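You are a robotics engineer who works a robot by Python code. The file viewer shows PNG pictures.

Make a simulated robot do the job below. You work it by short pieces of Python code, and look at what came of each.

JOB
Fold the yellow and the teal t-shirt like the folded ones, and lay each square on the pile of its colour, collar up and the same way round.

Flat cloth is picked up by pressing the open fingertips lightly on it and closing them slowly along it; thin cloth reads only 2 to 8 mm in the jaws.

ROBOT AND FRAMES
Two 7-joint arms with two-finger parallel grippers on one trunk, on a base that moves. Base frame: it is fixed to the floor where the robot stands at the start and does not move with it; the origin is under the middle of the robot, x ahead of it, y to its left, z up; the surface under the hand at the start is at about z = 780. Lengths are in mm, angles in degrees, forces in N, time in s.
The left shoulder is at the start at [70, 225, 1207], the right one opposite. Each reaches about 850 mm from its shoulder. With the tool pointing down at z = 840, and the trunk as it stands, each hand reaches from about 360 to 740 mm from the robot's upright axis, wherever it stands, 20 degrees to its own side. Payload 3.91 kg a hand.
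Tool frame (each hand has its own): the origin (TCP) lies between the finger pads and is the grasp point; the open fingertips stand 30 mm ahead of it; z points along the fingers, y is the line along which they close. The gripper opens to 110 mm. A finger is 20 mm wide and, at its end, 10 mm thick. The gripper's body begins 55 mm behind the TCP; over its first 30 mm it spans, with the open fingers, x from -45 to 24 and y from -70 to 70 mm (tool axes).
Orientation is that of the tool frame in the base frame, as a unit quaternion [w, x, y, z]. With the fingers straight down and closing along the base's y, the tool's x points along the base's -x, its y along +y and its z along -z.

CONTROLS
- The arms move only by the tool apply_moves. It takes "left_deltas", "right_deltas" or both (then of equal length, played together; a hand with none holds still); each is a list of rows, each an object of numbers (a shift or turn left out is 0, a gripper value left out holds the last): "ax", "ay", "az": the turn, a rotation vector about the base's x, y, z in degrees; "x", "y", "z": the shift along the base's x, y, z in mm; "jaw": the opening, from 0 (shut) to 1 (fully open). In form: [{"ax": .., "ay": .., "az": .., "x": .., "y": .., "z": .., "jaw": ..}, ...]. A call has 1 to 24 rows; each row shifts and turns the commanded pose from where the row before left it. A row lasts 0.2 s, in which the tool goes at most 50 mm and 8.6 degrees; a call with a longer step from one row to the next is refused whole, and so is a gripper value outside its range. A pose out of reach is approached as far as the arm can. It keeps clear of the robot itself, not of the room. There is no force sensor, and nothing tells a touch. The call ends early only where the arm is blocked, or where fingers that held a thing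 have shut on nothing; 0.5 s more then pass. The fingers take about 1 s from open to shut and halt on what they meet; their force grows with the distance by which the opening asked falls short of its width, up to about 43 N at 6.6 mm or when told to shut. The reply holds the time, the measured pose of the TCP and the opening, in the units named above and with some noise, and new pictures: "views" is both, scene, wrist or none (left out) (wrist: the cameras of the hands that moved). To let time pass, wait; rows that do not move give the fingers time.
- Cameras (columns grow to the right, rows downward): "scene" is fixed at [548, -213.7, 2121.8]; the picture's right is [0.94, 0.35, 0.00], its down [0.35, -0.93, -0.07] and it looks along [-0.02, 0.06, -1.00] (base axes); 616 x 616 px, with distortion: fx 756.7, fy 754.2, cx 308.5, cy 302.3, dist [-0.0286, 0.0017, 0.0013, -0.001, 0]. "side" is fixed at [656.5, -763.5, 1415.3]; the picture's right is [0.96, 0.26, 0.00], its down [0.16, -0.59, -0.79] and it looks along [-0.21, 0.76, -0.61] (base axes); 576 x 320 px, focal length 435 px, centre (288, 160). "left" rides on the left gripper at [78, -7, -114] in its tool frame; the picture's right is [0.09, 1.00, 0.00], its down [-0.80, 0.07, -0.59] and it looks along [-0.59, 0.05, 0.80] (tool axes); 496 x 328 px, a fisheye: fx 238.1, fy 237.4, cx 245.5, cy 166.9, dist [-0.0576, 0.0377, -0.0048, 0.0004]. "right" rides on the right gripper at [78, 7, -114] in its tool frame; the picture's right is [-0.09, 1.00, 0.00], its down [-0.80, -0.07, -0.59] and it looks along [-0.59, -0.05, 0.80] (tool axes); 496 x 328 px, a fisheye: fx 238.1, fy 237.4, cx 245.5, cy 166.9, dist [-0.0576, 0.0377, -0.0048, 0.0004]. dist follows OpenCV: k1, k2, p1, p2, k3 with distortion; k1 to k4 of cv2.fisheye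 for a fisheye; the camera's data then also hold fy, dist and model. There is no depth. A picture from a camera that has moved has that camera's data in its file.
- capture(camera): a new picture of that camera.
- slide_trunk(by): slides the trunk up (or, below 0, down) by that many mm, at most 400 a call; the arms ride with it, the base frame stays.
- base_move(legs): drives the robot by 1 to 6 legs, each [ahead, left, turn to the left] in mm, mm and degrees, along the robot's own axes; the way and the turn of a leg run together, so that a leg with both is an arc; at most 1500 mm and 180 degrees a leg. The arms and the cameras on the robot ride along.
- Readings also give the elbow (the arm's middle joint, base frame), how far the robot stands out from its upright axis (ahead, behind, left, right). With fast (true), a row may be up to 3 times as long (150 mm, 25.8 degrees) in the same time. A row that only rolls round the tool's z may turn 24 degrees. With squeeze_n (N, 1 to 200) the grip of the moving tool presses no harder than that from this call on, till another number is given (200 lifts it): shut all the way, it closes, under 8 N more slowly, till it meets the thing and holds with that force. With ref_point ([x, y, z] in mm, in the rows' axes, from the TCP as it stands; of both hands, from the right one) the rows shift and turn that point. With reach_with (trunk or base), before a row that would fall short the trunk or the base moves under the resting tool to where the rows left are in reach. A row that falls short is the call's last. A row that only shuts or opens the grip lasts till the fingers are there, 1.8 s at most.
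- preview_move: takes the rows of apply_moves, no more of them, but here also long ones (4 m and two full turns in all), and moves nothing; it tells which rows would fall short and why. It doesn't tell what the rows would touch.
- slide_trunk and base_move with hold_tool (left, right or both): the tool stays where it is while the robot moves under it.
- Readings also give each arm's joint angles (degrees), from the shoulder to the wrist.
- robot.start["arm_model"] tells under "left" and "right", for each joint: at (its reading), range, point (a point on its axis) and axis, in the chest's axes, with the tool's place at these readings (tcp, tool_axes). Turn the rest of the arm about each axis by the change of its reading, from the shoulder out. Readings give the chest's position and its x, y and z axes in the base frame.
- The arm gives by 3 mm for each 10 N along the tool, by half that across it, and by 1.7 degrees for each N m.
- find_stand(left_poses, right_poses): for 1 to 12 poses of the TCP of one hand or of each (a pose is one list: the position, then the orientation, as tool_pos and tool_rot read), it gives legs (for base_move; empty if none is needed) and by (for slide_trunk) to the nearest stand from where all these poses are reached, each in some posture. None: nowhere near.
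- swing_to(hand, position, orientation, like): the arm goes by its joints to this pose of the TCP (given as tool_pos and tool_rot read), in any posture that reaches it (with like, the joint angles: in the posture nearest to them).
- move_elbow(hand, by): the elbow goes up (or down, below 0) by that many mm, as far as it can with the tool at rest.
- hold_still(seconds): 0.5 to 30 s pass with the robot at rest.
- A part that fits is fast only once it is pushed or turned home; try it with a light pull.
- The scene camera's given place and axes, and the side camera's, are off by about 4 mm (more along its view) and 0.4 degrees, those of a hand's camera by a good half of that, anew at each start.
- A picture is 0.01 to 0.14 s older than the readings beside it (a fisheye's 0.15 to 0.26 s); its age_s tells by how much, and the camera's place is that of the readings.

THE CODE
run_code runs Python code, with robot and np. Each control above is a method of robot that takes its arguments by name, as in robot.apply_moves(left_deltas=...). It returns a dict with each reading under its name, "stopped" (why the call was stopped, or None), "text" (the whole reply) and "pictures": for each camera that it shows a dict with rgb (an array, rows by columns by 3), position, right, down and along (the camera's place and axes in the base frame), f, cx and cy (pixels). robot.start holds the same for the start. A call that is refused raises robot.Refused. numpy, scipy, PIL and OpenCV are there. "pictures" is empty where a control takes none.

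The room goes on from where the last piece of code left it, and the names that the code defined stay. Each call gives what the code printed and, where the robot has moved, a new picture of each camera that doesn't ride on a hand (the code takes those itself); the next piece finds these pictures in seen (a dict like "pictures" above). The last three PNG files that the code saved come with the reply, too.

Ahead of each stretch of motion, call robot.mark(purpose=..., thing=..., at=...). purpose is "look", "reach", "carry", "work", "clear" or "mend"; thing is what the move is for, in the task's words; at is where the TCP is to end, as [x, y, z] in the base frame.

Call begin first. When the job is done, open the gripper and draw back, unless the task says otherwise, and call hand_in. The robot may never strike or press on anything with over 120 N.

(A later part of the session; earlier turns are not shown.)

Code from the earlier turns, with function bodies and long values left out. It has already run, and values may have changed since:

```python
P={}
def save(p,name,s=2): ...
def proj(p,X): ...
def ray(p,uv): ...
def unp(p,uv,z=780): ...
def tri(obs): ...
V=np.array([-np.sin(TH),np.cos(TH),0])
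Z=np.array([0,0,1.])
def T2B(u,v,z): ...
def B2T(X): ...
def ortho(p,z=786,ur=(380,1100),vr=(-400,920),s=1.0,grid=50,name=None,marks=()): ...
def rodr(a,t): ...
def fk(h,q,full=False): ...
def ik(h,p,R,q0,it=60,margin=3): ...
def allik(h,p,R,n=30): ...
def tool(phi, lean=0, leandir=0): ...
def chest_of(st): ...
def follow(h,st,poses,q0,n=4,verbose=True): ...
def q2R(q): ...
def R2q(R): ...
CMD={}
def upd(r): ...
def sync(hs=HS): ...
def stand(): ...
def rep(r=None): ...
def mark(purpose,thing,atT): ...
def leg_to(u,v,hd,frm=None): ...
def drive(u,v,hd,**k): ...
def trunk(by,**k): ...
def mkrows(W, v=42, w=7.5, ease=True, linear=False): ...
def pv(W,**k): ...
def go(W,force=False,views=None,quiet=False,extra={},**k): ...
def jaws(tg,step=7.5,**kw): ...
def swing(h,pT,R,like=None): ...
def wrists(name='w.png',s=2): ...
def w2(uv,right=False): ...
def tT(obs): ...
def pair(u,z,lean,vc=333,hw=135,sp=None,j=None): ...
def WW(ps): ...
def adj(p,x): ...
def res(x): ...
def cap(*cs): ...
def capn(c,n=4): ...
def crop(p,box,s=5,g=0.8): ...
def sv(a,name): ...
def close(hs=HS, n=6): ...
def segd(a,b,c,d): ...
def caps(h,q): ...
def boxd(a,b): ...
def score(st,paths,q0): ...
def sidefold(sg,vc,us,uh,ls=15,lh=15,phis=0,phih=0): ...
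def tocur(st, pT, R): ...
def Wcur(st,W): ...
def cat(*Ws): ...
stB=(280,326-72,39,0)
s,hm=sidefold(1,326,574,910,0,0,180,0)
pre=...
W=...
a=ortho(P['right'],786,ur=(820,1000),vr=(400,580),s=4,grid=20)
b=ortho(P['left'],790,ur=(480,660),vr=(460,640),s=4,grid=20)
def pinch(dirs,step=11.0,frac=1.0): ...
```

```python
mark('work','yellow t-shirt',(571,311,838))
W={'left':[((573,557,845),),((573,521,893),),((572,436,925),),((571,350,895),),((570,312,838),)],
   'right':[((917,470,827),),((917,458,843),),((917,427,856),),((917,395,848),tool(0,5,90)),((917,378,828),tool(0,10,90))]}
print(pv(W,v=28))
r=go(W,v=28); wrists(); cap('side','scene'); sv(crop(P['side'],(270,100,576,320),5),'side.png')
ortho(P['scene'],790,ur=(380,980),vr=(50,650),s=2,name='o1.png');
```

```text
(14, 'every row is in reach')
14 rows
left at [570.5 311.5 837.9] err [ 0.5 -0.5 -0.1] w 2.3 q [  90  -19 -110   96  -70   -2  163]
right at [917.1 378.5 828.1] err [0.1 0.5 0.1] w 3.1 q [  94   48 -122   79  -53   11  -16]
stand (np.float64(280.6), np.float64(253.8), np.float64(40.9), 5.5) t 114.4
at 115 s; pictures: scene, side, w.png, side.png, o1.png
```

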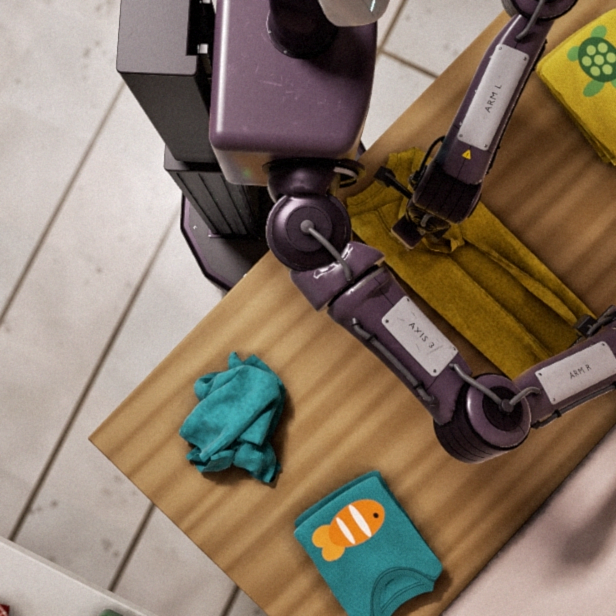

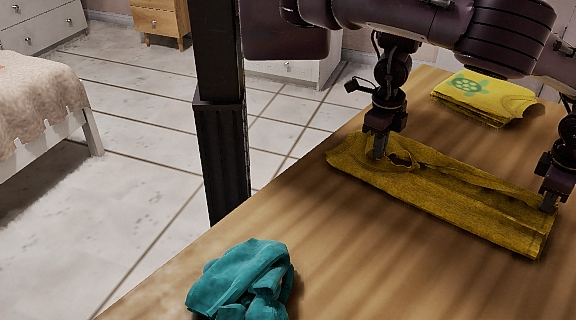

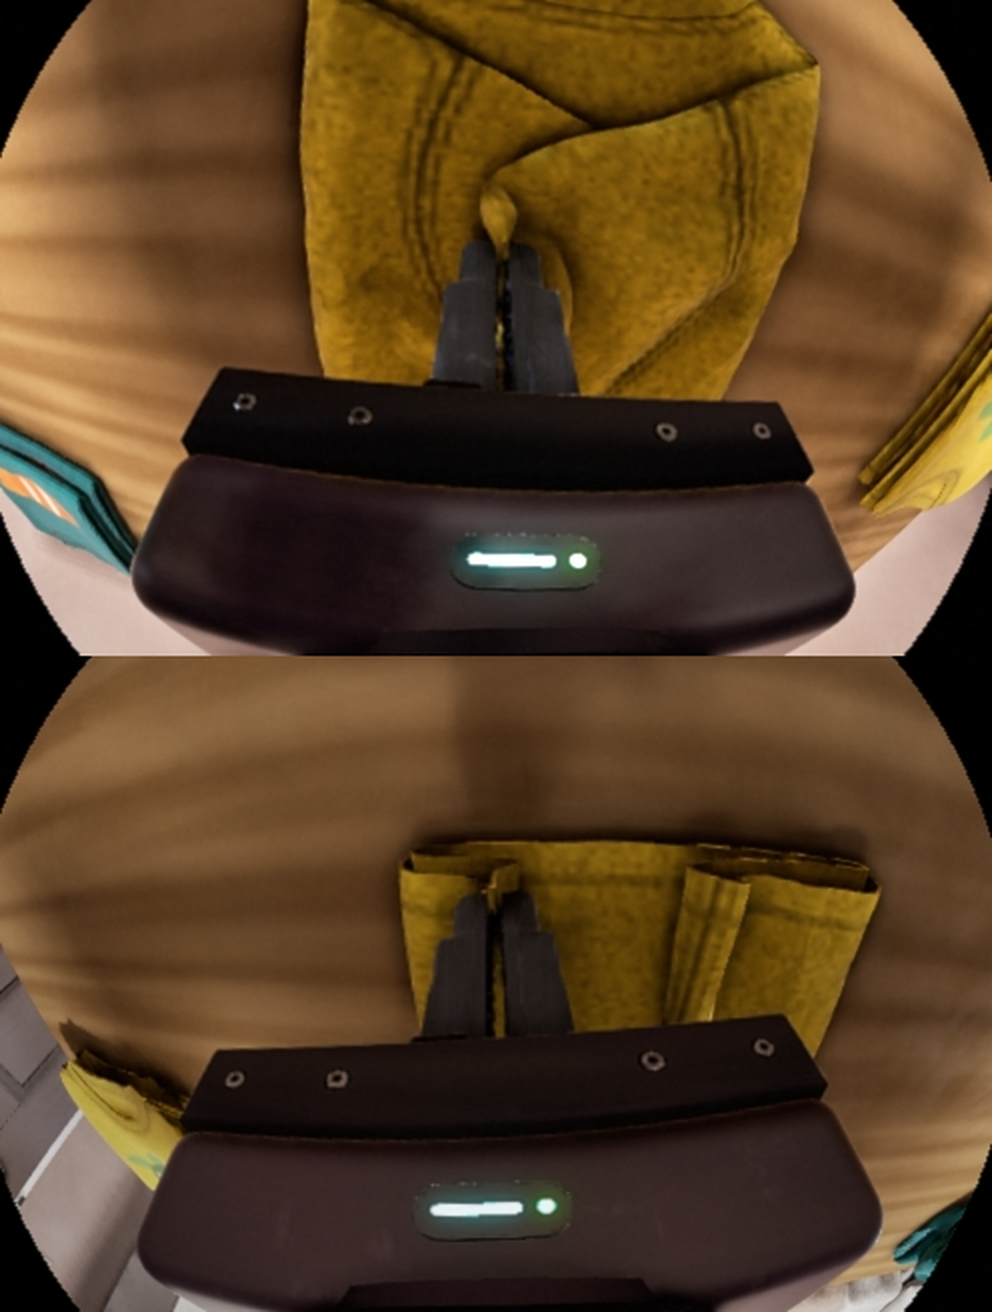

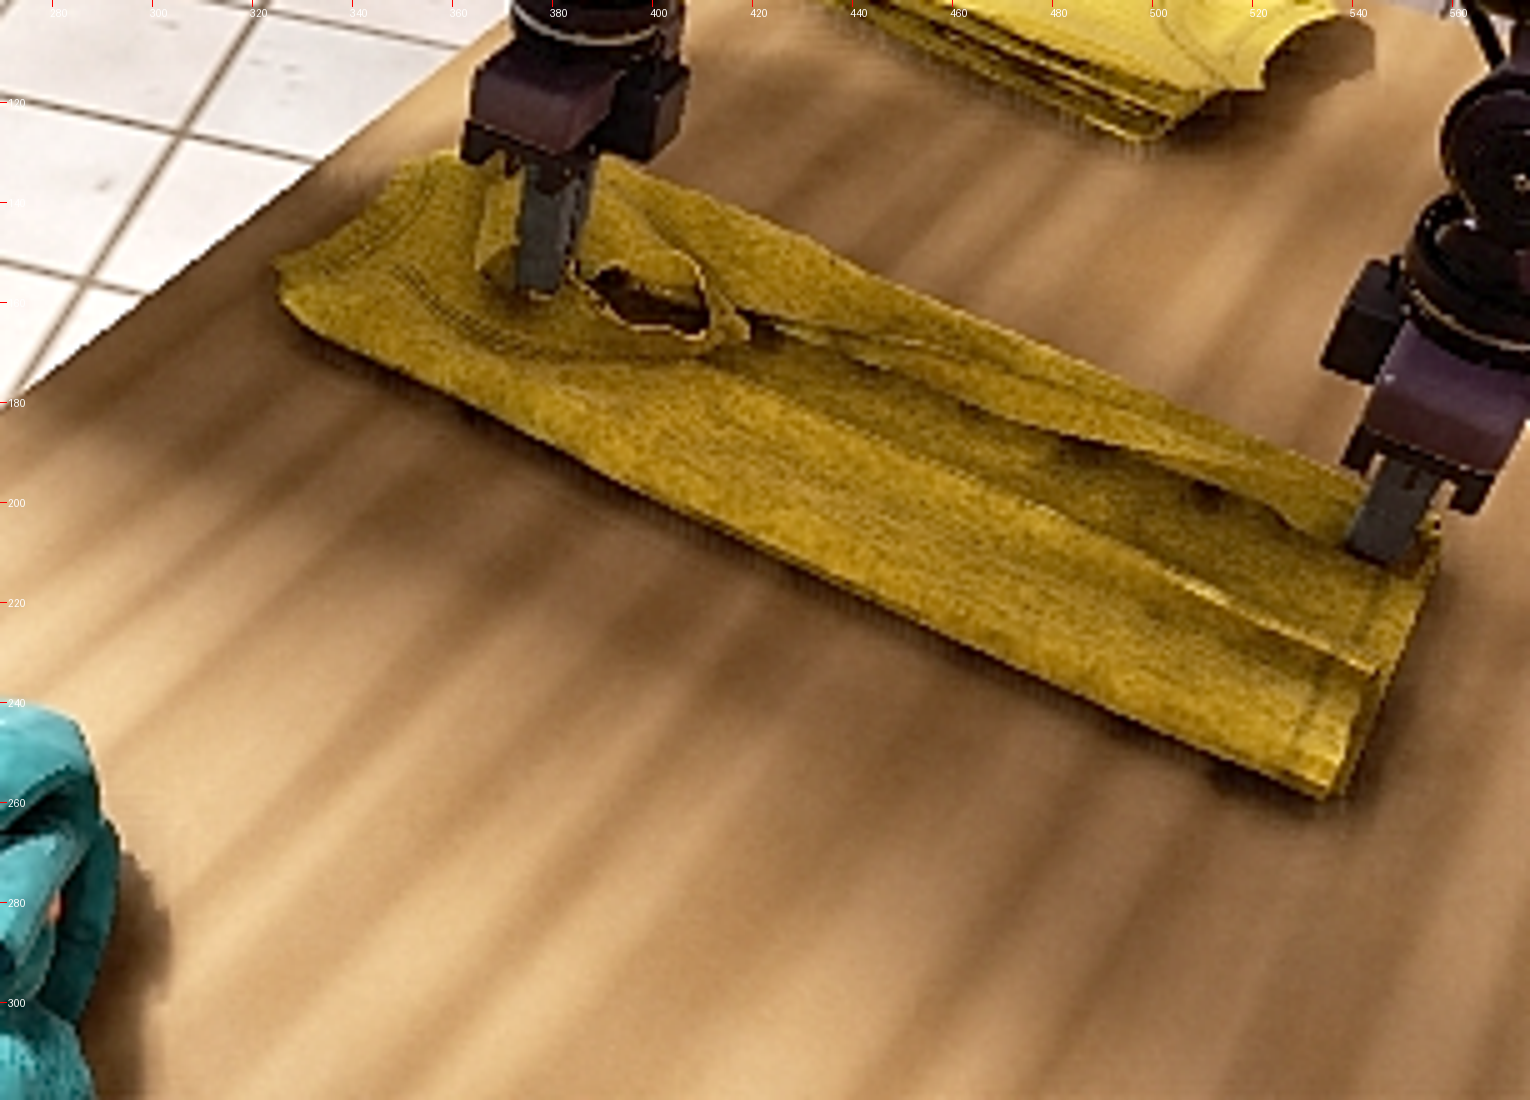

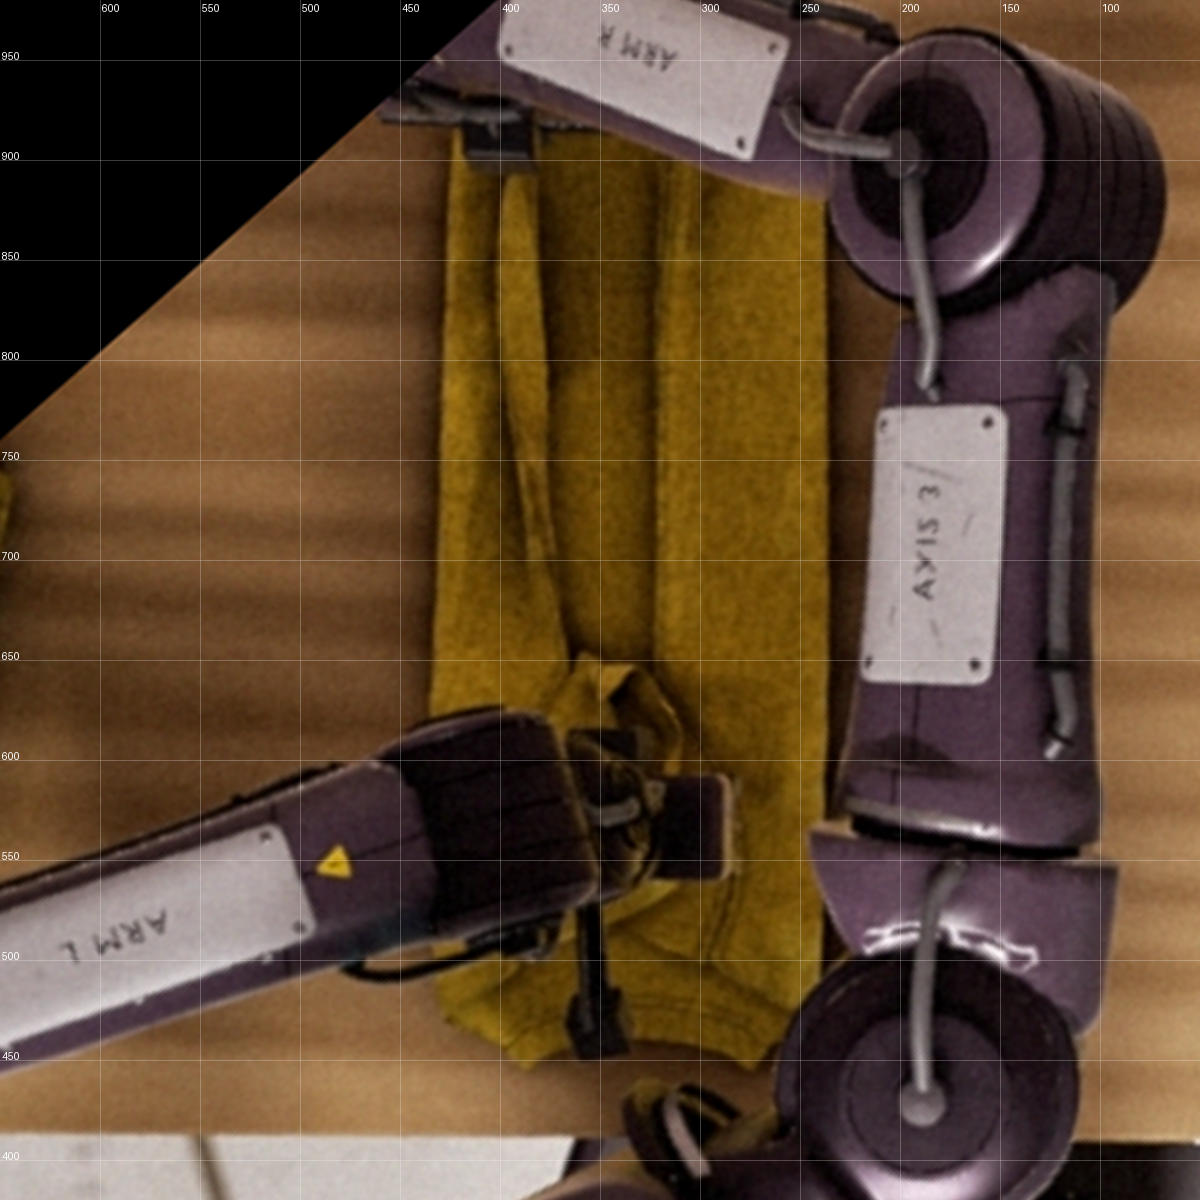

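```python
mark('clear','yellow t-shirt',(575,330,900))
W={'left':[((570,309,837),None,14,0.9),((570,303,845),None,16,5),((574,305,870),None,16),((590,350,900),tool(165),30)],
   'right':[((917,374,827),None,14,1.2),((917,345,826),None,14,10),((914,328,845),tool(0,5,90),14),((890,320,890),tool(350),30)]}
print(pv(W,v=28))
r=go(W,v=28); wrists(); cap('side','scene'); sv(crop(P['side'],(270,100,576,320),5),'side.png')
```

```text
(15, 'every row is in reach')
15 rows
left at [589.9 350.1 900.5] err [-0.1  0.1  0.5] w 30.0 q [  98  -12 -104  100  -73    5  145]
right at [889.8 321.  890. ] err [-0.2  1.   0. ] w 30.0 q [ 105   55 -122   91  -70    8   -3]
stand (np.float64(280.6), np.float64(253.8), np.float64(40.9), 5.7) t 118.7
at 119 s; pictures: scene, side, w.png, side.png
```

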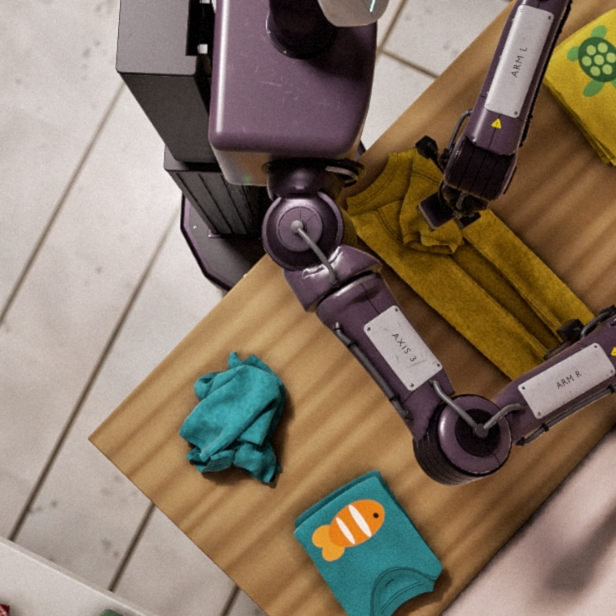

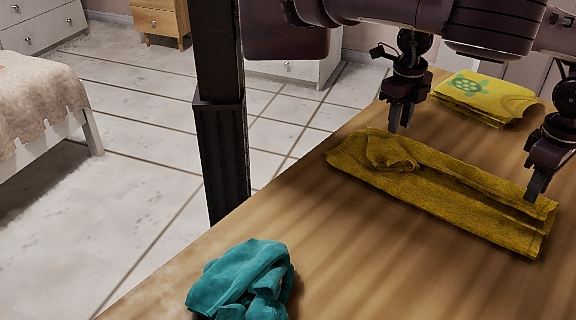

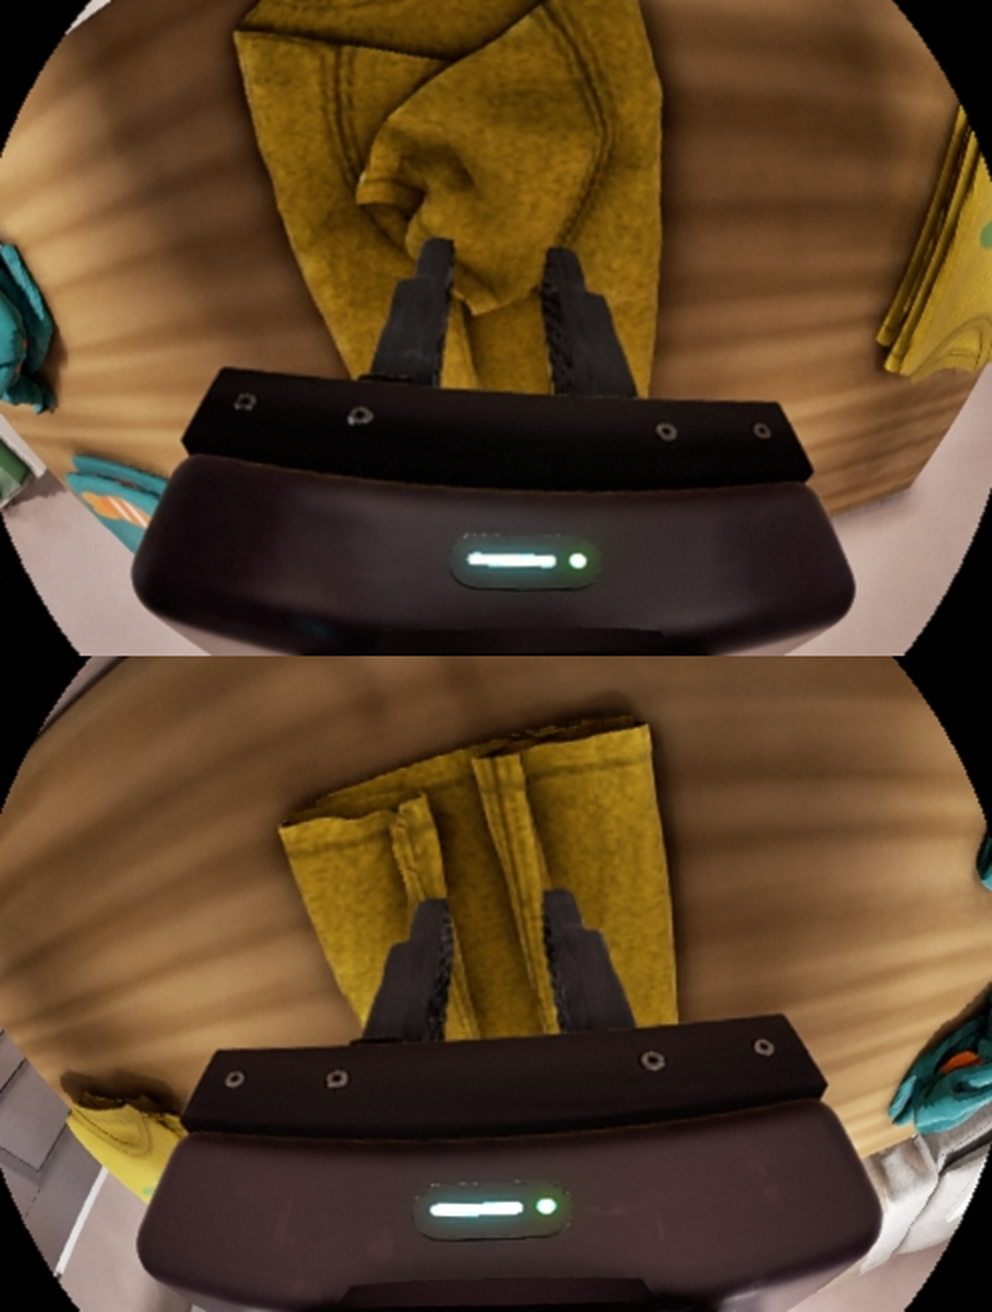

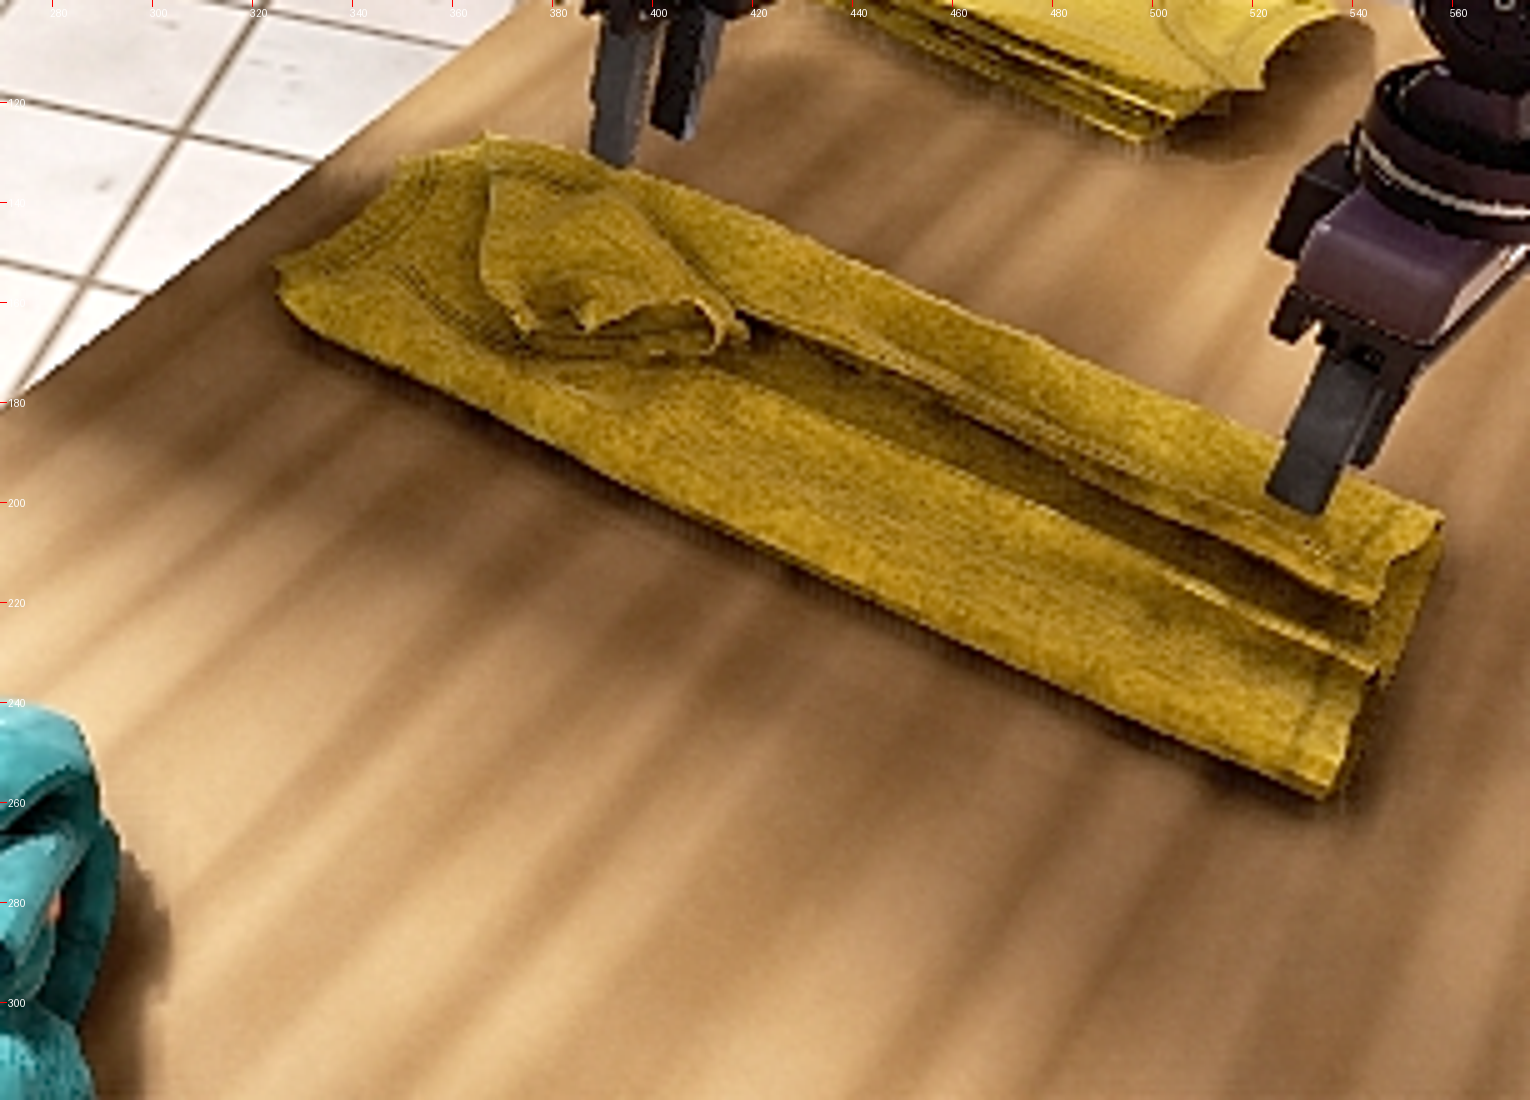

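```python
def half(vc,hw,u0,u1,ln,z1=840):
    um=(u0+u1)/2;R_=(u0-u1)/2
    return WW([pair(u0-4,850,0,vc,hw),pair(um+R_*.70,812+R_*.62,0,vc,hw),pair(um,815+R_*.86,ln*.4,vc,hw),pair(um-R_*.70,822+R_*.62,ln*.8,vc,hw),pair(u1-30*np.sin(np.radians(ln)),z1,ln,vc,hw)])
for st_ in [(265,333,0,0),(255,333,0,0),(250,333,0,-20),(270,333,0,20)]:
  for ln in (20,10,0):
    pre=WW([pair(800,900,0,333,100),pair(915,850,0,333,68),pair(918,811,0,333,68)])
    print(st_,ln,pv(Wcur(st_,cat(pre,half(333,68,897,505,ln)))))
```

```text
(265, 333, 0, 0) 20 (30, 'left hand would fall short: row 11, 23, 24 (row 11: the arm would meet the other arm; short by 24.0 mm and 0.0 degrees; the last pose is in reach with the trunk moved by 50.0 mm; with reach_with the robot looks for a place from which the rows are in reach)\nright hand would fall short: row 11, 23 (row 11: the arm would meet the other arm; short by 44.0 mm and 0.0 degrees; the last pose is in reach with the trunk moved by 50.0 mm; with reach_with the robot looks for a place from which the rows are in reach)')
(265, 333, 0, 0) 10 (30, 'left hand would fall short: row 11, 23 (row 11: the arm would meet the other arm; short by 24.0 mm and 0.0 degrees; another posture of the arm reaches the last pose; with reach_with the robot looks for a place from which the rows are in reach)\nright hand would fall short: row 11 (row 11: the arm would meet the other arm; short by 43.0 mm and 0.0 degrees; the last pose is in reach with the trunk moved by 100.0 mm; with reach_with the robot looks for a place from which the rows are in reach)')
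(265, 333, 0, 0) 0 (30, 'left hand would fall short: row 11 (row 11: the arm would meet the other arm; short by 24.0 mm and 0.0 degrees; another posture of the arm reaches the last pose; with reach_with the robot looks for a place from which the rows are in reach)\nright hand would fall short: row 11 (row 11: the arm would meet the other arm; short by 44.0 mm and 0.0 degrees; the last pose is in reach with the trunk moved by 100.0 mm; with reach_with the robot looks for a place from which the rows are in reach)')
(255, 333, 0, 0) 20 (30, 'left hand would fall short: row 11, 23, 24 (row 11: the arm would meet the other arm; short by 24.0 mm and 0.0 degrees; the last pose is in reach with the trunk moved by 50.0 mm; with reach_with the robot looks for a place from which the rows are in reach)\nright hand would fall short: row 11, 23, 24 (row 11: the arm would meet the other arm; short by 55.0 mm and 0.0 degrees; the last pose is in reach with the trunk moved by 50.0 mm; with reach_with the robot looks for a place from which the rows are in reach)')
(255, 333, 0, 0) 10 (30, 'left hand would fall short: row 11, 12 (row 11: the arm would meet the other arm; short by 25.0 mm and 0.0 degrees; another posture of the arm reaches the last pose; with reach_with the robot looks for a place from which the rows are in reach)\nright hand would fall short: row 11, 12 (row 11: the arm would meet the other arm; short by 52.0 mm and 0.0 degrees; the last pose is in reach with the trunk moved by 100.0 mm; with reach_with the robot looks for a place from which the rows are in reach)')
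(255, 333, 0, 0) 0 (30, 'left hand would fall short: row 11 (row 11: the arm would meet the other arm; short by 24.0 mm and 0.0 degrees; another posture of the arm reaches the last pose; with reach_with the robot looks for a place from which the rows are in reach)\nright hand would fall short: row 11, 12 (row 11: the arm would meet the other arm; short by 52.0 mm and 0.0 degrees; the last pose is in reach with the trunk moved by 100.0 mm; with reach_with the robot looks for a place from which the rows are in reach)')
(250, 333, 0, -20) 20 (31, 'left hand would fall short: row 10, 11, 12, 23, 24 (row 10: the arm would meet the other arm; short by 12.0 mm and 0.0 degrees; the last pose is in reach with the trunk moved by 50.0 mm; with reach_with the robot looks for a place from which the rows are in reach)\nright hand would fall short: row 10, 11, 12 (row 10: the arm would meet the other arm; short by 12.0 mm and 0.0 degrees; the last pose is in reach with the trunk moved by 50.0 mm; with reach_with the robot looks for a place from which the rows are in reach)')
(250, 333, 0, -20) 10 (31, 'left hand would fall short: row 10, 11, 12 (row 10: the arm would meet the other arm; short by 12.0 mm and 0.0 degrees; another posture of the arm reaches the last pose; with reach_with the robot looks for a place from which the rows are in reach)\nright hand would fall short: row 10, 11, 12 (row 10: the arm would meet the other arm; short by 12.0 mm and 0.0 degrees; the last pose is in reach with the trunk moved by 100.0 mm; with reach_with the robot looks for a place from which the rows are in reach)')
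(250, 333, 0, -20) 0 (30, 'left hand would fall short: row 11, 12 (row 11: joint 3 at its end (1 is at the shoulder); short by 20.0 mm and 0.0 degrees; another posture of the arm reaches the last pose; with reach_with the robot looks for a place from which the rows are in reach)\nright hand would fall short: row 11, 12 (row 11: the arm would meet the other arm; short by 56.0 mm and 0.0 degrees; the last pose is in reach with the trunk moved by 100.0 mm; with reach_with the robot looks for a place from which the rows are in reach)')
(270, 333, 0, 20) 20 (30, 'left hand would fall short: row 11, 23, 24 (row 11: the arm would meet the other arm; short by 23.0 mm and 0.0 degrees; the last pose is in reach with the trunk moved by 50.0 mm; with reach_with the robot looks for a place from which the rows are in reach)\nright hand would fall short: row 11, 23 (row 11: the arm would meet the other arm; short by 38.0 mm and 0.0 degrees; the last pose is in reach with the trunk moved by 50.0 mm; with reach_with the robot looks for a place from which the rows are in reach)')
(270, 333, 0, 20) 10 (30, 'left hand would fall short: row 11, 23, 24 (row 11: joint 3 at its end (1 is at the shoulder); short by 6.0 mm and 0.0 degrees; another posture of the arm reaches the last pose; with reach_with the robot looks for a place from which the rows are in reach)\nright hand would fall short: row 11, 23 (row 11: the arm would meet the other arm; short by 38.0 mm and 0.0 degrees; the last pose is in reach with the trunk moved by 50.0 mm; with reach_with the robot looks for a place from which the rows are in reach)')
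(270, 333, 0, 20) 0 (30, 'left hand would fall short: row 11 (row 11: the arm would meet the other arm; short by 23.0 mm and 0.0 degrees; another posture of the arm reaches the last pose; with reach_with the robot looks for a place from which the rows are in reach)\nright hand would fall short: row 11 (row 11: the arm would meet the other arm; short by 41.0 mm and 0.0 degrees; the last pose is in reach with the trunk moved by 50.0 mm; with reach_with the robot looks for a place from which the rows are in reach)')
at 119 s; pictures: scene, side
```

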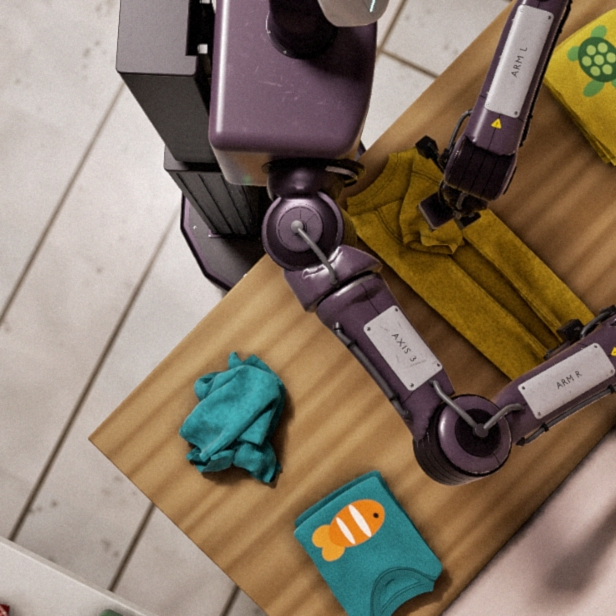

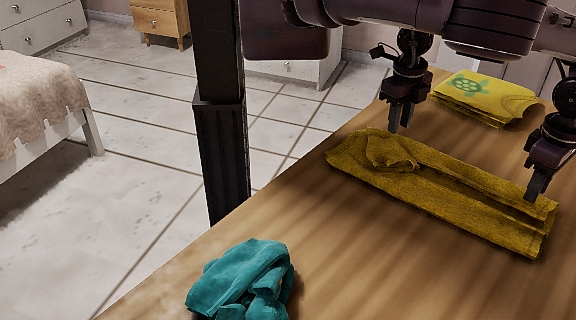

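```python
def tp(u,v,z,R): return tuple(np.array([u,v,z])-30*B2T(R[:,2]))
def pair2(u,zt,lean,vc,hw,spl=10,j=None,sp=None,yaw=0):
    # by fingertip place; hands lean apart by spl; the pair may be turned by yaw about (u,vc)
    e=() if sp is None else (sp,); out=[]; Y=rodr(Z,np.radians(yaw)); c,s=np.cos(np.radians(yaw)),np.sin(np.radians(yaw))
    for sg,ph,ld in((1,90,270),(-1,270,90)):
        R=Y@rodr(-V,np.radians(lean))@tool(ph,spl,ld)
        out.append((tp(u-sg*hw*s,vc+sg*hw*c,zt,R),R,j)+e)
    return tuple(out)
print(B2T(pair2(900,782,20,333,68)[0][1][:,2]),B2T(pair(900,812,20)[0][1][:,2]))
def half(vc,hw,u0,u1,ln,z1=810,spl=10):
    um=(u0+u1)/2;R_=(u0-u1)/2
    return WW([pair2(u0-4,820,0,vc,hw,spl),pair2(um+R_*.70,782+R_*.62,0,vc,hw,spl),pair2(um,785+R_*.86,ln*.4,vc,hw,spl),pair2(um-R_*.70,792+R_*.62,ln*.6,vc,hw,spl),pair2(u1,z1,ln,vc,hw,spl)])
for st_ in [(262,333,0,0),(250,333,0,0),(262,333,0,25)]:
  for ln in (20,10,0):
    pre=WW([pair2(800,870,0,333,100),pair2(915,820,0,333,66),pair2(918,783,0,333,66)])
    print(st_,ln,pv(Wcur(st_,cat(pre,half(333,66,897,505,ln)))))
```

```text
[ 0.33682409 -0.17364818 -0.92541658] [ 3.42020143e-01  2.39218375e-18 -9.39692621e-01]
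(262, 333, 0, 0) 20 (31, 'left hand would fall short: row 21, 22, 23, 24 (row 21: joint 4, 5 at its end (1 is at the shoulder); short by 5.0 mm and 0.0 degrees; the last pose is in reach with the trunk moved by 50.0 mm; with reach_with the robot looks for a place from which the rows are in reach)\nright hand would fall short: row 22, 23, 24 (row 22: joint 4, 5 at its end (1 is at the shoulder); short by 22.0 mm and 2.0 degrees; the last pose is in reach with the trunk moved by 50.0 mm; with reach_with the robot looks for a place from which the rows are in reach)')
(262, 333, 0, 0) 10 (30, 'every row is in reach')
(262, 333, 0, 0) 0 (30, 'every row is in reach')
(250, 333, 0, 0) 20 (31, "left hand would fall short: row 22, 23, 24 (row 22: joint 4, 5 at its end (1 is at the shoulder); short by 16.0 mm and 1.0 degrees; the last pose is in reach with the trunk moved by 50.0 mm; with reach_with the robot looks for a place from which the rows are in reach)\nright hand would fall short: row 24 (row 24: the arm would meet the robot's body; short by 13.0 mm and 1.0 degrees; the last pose is in reach with the trunk moved by 50.0 mm; with reach_with the robot looks for a place from which the rows are in reach)")
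(250, 333, 0, 0) 10 (31, 'every row is in reach')
(250, 333, 0, 0) 0 (31, 'every row is in reach')
(262, 333, 0, 25) 20 (31, "left hand would fall short: row 22, 23, 24 (row 22: joint 4, 5 at its end (1 is at the shoulder); short by 9.0 mm and 1.0 degrees; another posture of the arm reaches the last pose; with reach_with the robot looks for a place from which the rows are in reach)\nright hand would fall short: row 23, 24 (row 23: the arm would meet the robot's body; short by 13.0 mm and 1.0 degrees; the last pose is in reach with the trunk moved by 50.0 mm; with reach_with the robot looks for a place from which the rows are in reach)")
(262, 333, 0, 25) 10 (30, 'every row is in reach')
(262, 333, 0, 25) 0 (30, 'every row is in reach')
at 119 s; pictures: scene, side
```

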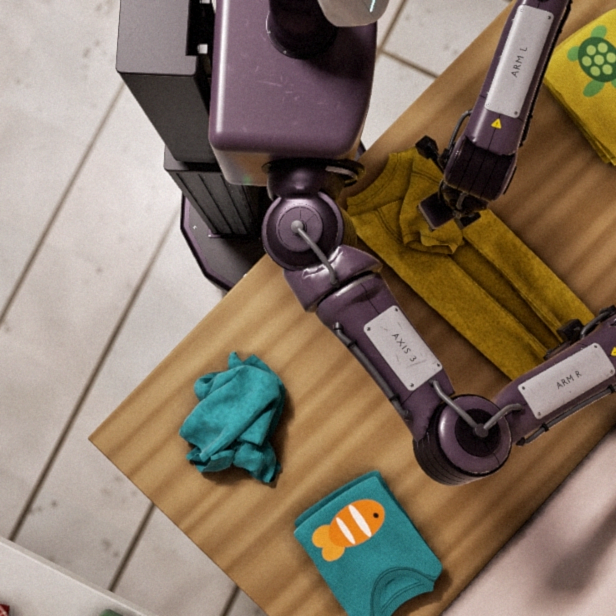

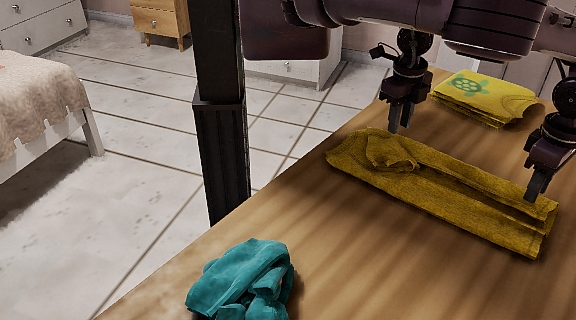

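```python
mark('reach','yellow t-shirt',(918,262,812))
r=drive(256,333,0)
cap('scene'); ortho(P['scene'],792,ur=(380,980),vr=(50,650),s=2,name='o0.png')
W=WW([pair2(800,870,0,333,110,j=46),pair2(912,830,0,333,66,j=46)])
W['left'][0]=((720,400,905),tool(110,5,270),46)
r=go(W); wrists()
a=ortho(P['left'],792,ur=(800,1000),vr=(330,480),s=4,grid=20);b=ortho(P['right'],792,ur=(800,1000),vr=(180,330),s=4,grid=20)
sv(np.hstack([a,b]),'o1.png')
```

```text
left at [555.4 201.  900.3] err [0. 0. 0.] w 30.0 q [  98  -12 -104  100  -73    5  145]
right at [759.7 -20.3 889.8] err [0. 0. 0.] w 30.0 q [ 105   55 -122   91  -70    8   -3]
stand (np.float64(262.3), np.float64(331.5), np.float64(-0.7), 5.7) t 121.1
13 rows
left at [912.1 403.7 858.5] err [ 0.1 -0.5 -1. ] w 46.0 q [  92    3 -129   41  -55   36   51]
right at [915.3 264.  859.9] err [3.3 2.2 0.4] w 46.0 q [  86   -6 -122   23  -66   35   37]
stand (np.float64(262.2), np.float64(331.6), np.float64(-0.7), 6.0) t 125.1
at 125 s; pictures: scene, side, o0.png, w.png, o1.png
```

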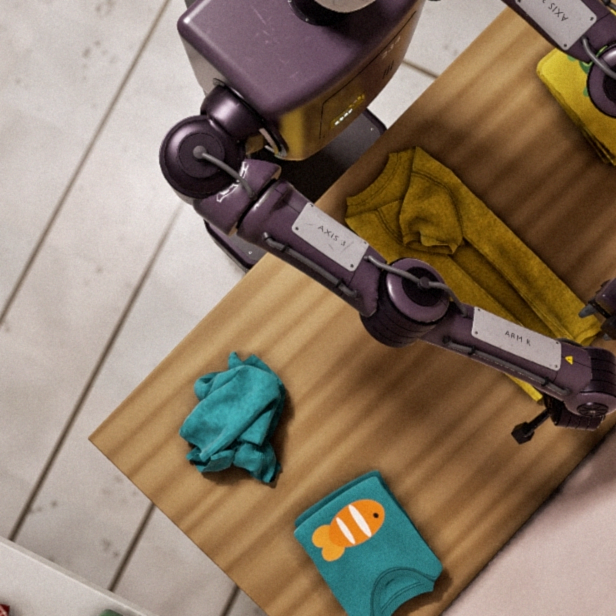

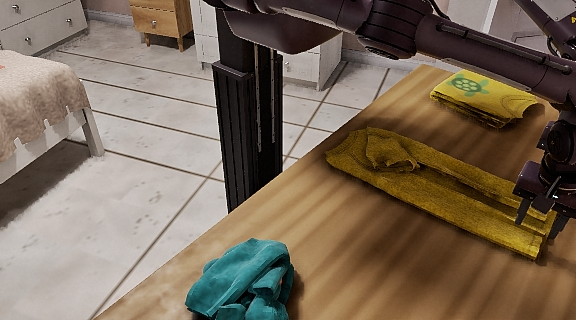

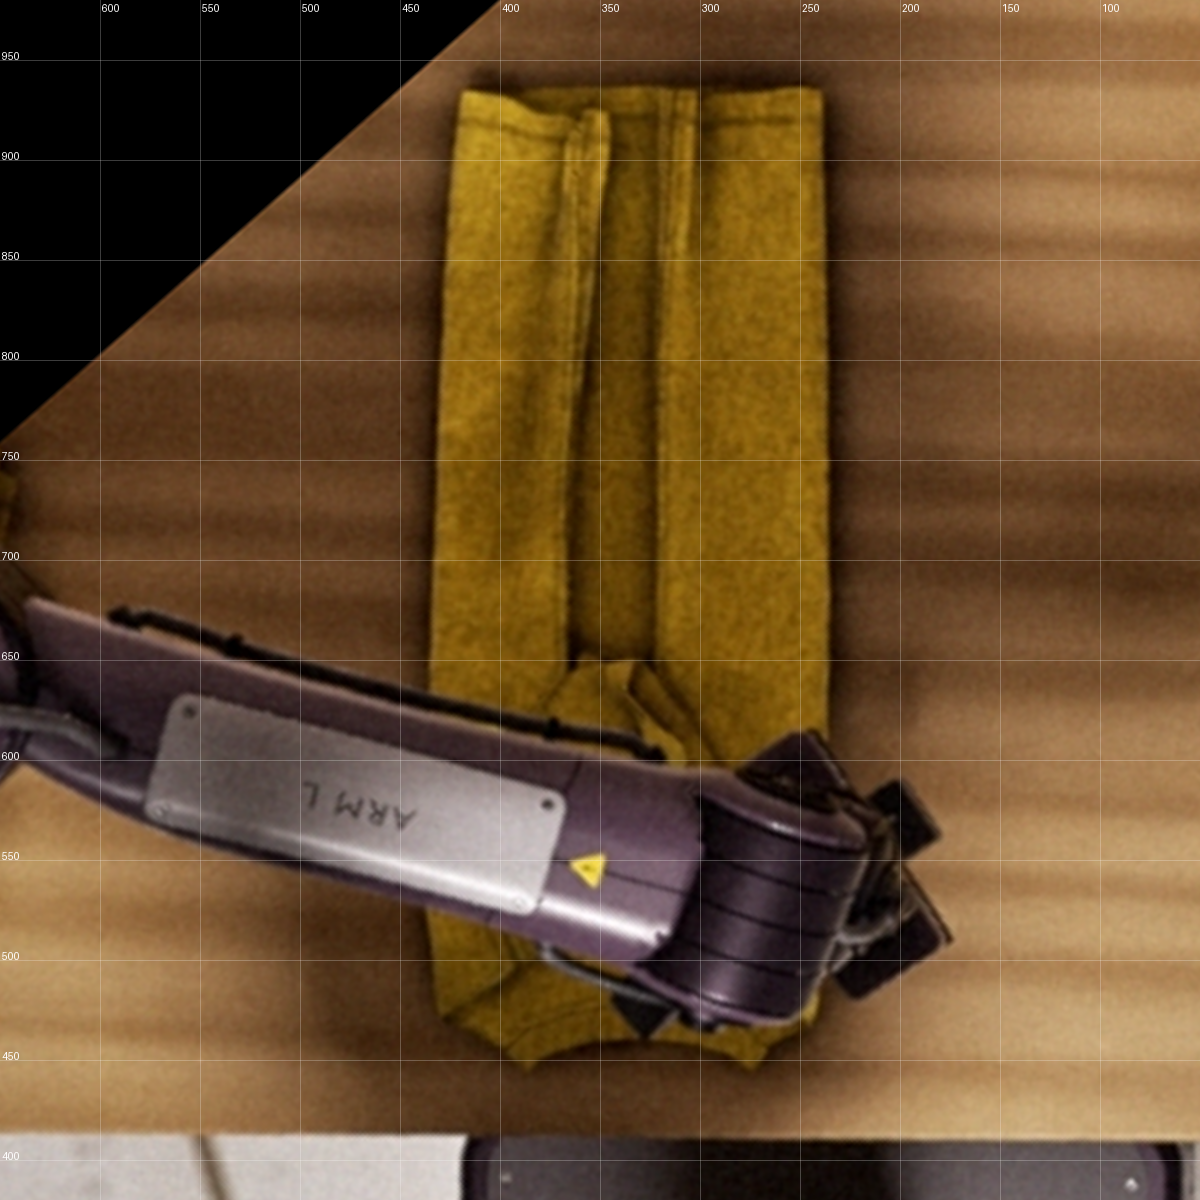

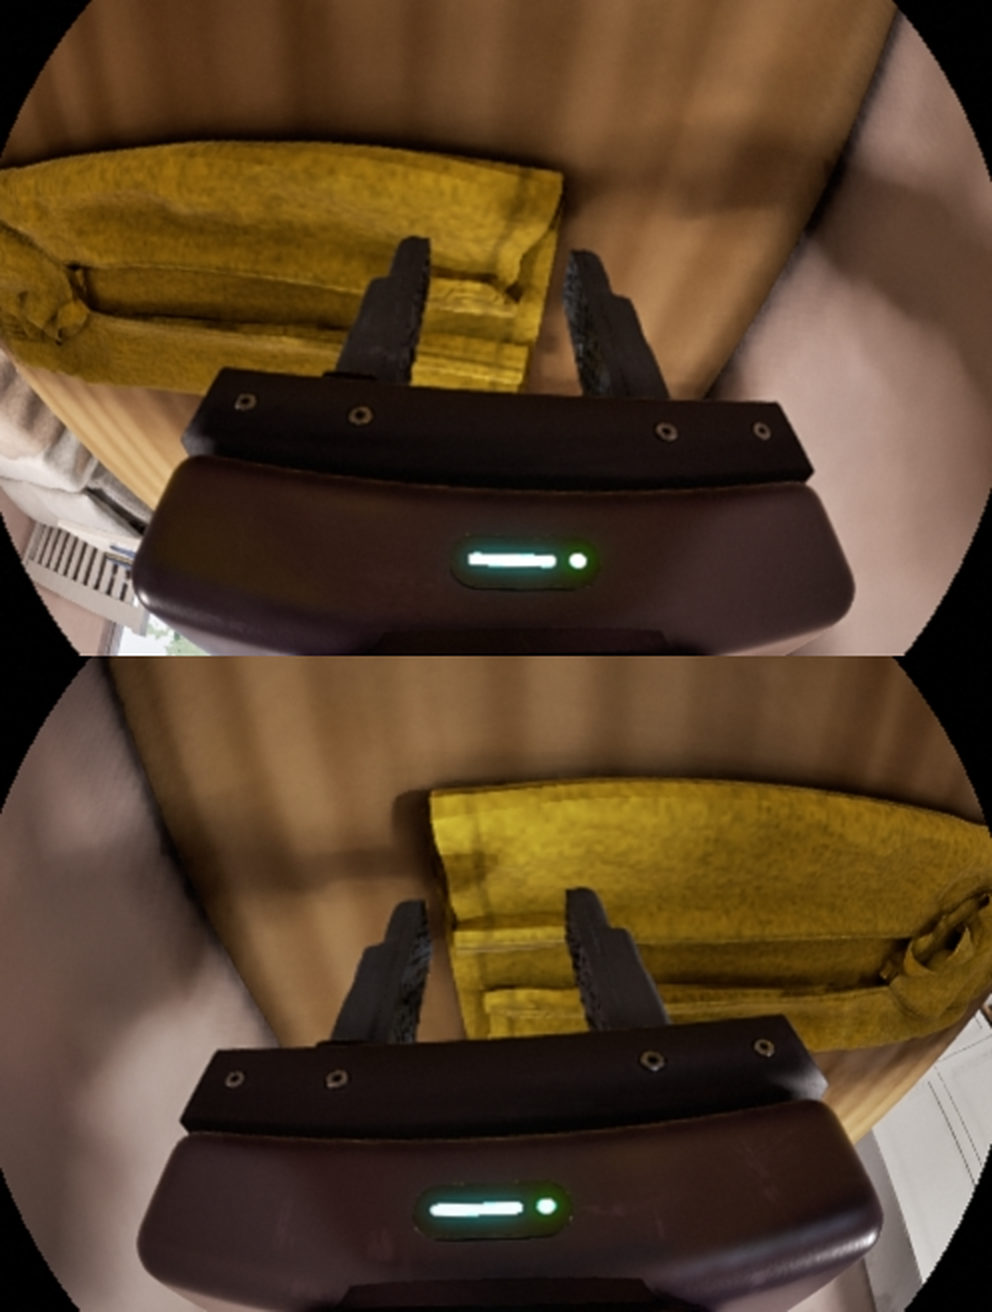

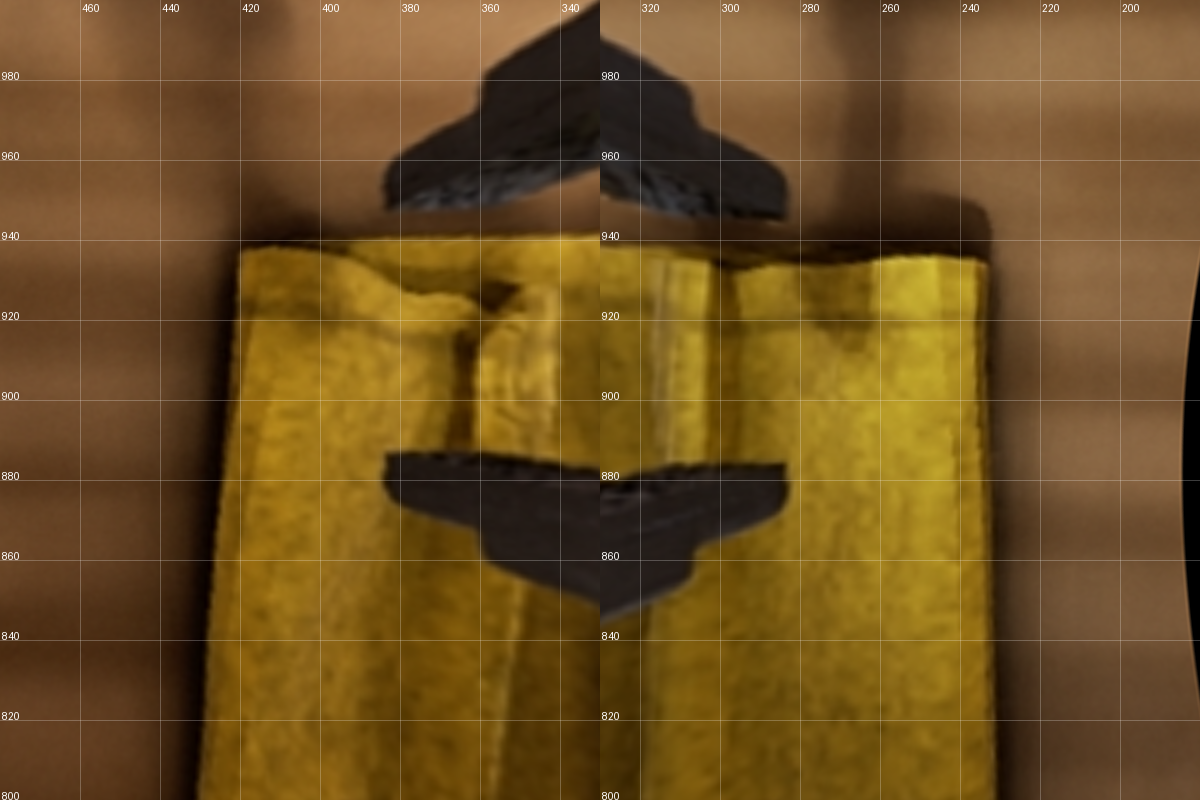

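```python
W=WW([pair2(907,800,0,331,65),pair2(906,784.5,0,331,65,sp=8)])
r=go(W,v=25)
r=pinch({'left':(-1,0),'right':(-1,0)},step=8); wrists()
```

```text
5 rows
left at [906.2 400.2 815.7] err [ 0.2 -1.   1.7] w 46.0 q [  87    1 -130   37  -52   35   51]
right at [908.9 263.  815.7] err [2.9 2.2 1.7] w 46.0 q [  81   -8 -126   19  -60   37   39]
stand (np.float64(262.3), np.float64(331.5), np.float64(-0.7), 6.2) t 126.3
left at [885.5 400.7 815.7] err [-0.  -0.5  1.7] w 5.9 q [  89    6 -125   48  -52   28   52]
right at [887.5 262.5 815.5] err [2.  1.7 1.5] w 7.8 q [  83    2 -112   36  -63   21   39]
stand (np.float64(262.2), np.float64(331.6), np.float64(-0.7), 6.1) t 128.4
at 129 s; pictures: scene, side, w.png
```

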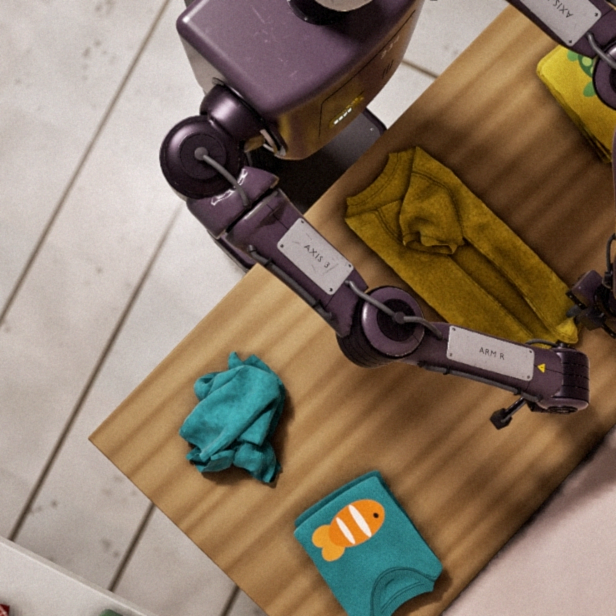

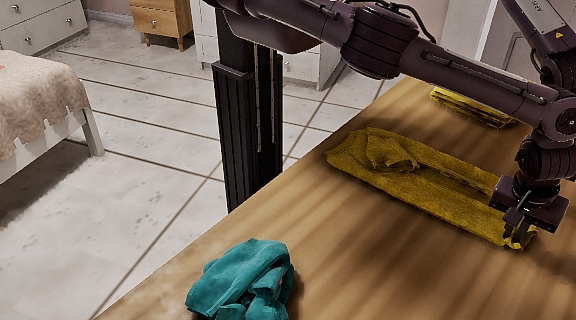

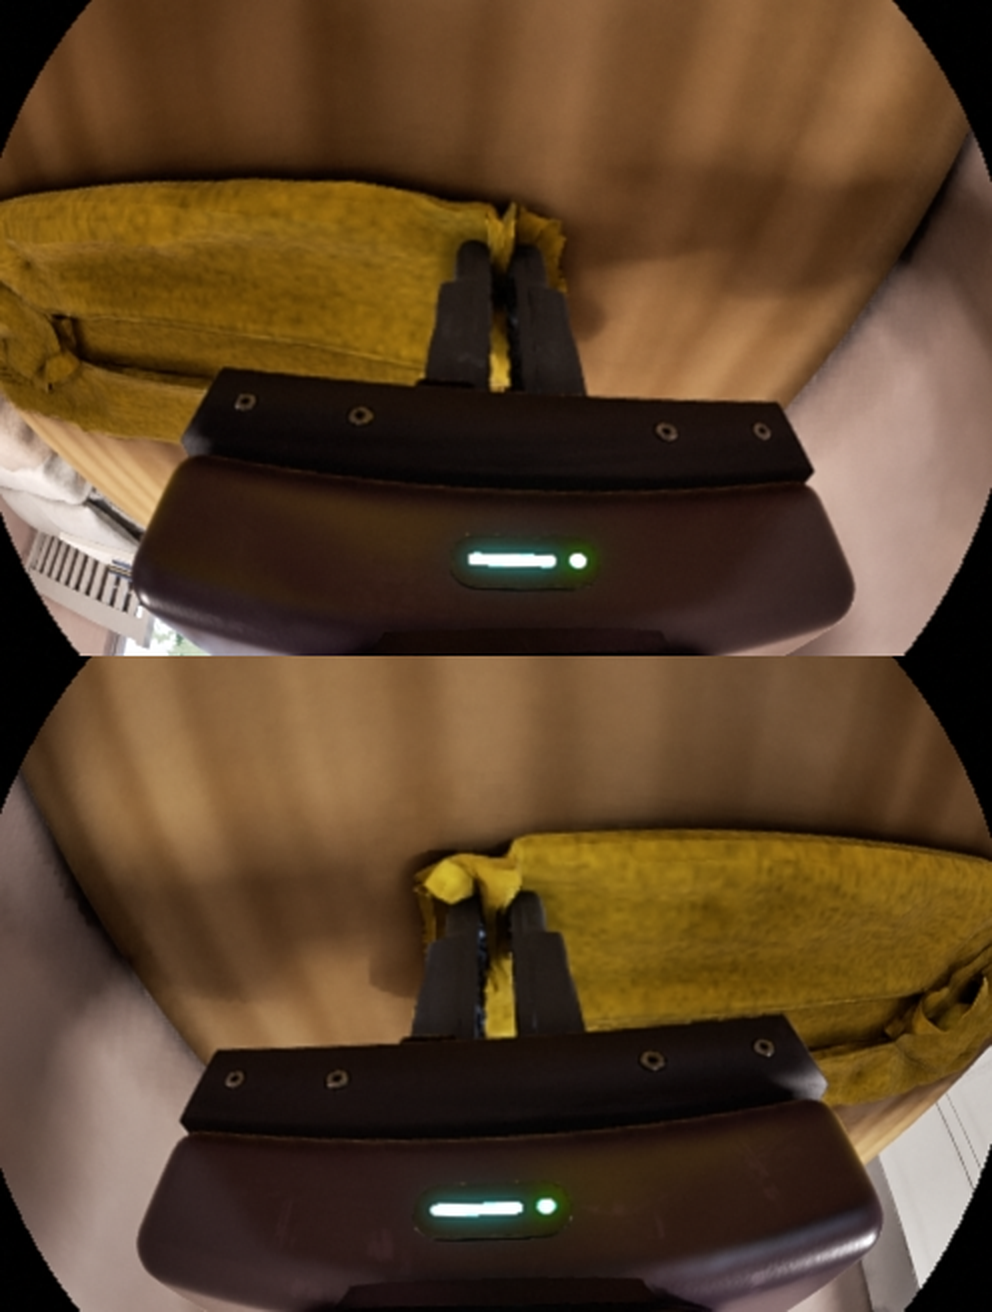

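```python
mark('work','yellow t-shirt',(515,264,845))
W=WW([pair2(882,820,0,331,65,sp=20),pair2(835,897,0,332,65),pair2(702,945,4,333,65),pair2(575,905,7,335,65),pair2(518,816,10,335,65)])
r=go(W,v=30); wrists(); cap('side','scene'); sv(crop(P['side'],(270,60,576,280),5),'side.png')
ortho(P['scene'],800,ur=(380,800),vr=(130,550),s=2.5,name='o1.png');
```

```text
19 rows
left at [511.6 405.8 845.2] err [-1.3  0.6  0.1] w 4.7 q [  93   30 -124  141  -58  -35  101]
right at [513.5 264.5 845.7] err [ 0.7 -0.3  0.6] w 4.7 q [  88   28 -117  139  -64  -34  102]
stand (np.float64(262.2), np.float64(331.6), np.float64(-0.7), 0.8) t 133.6
at 134 s; pictures: scene, side, w.png, side.png, o1.png
```

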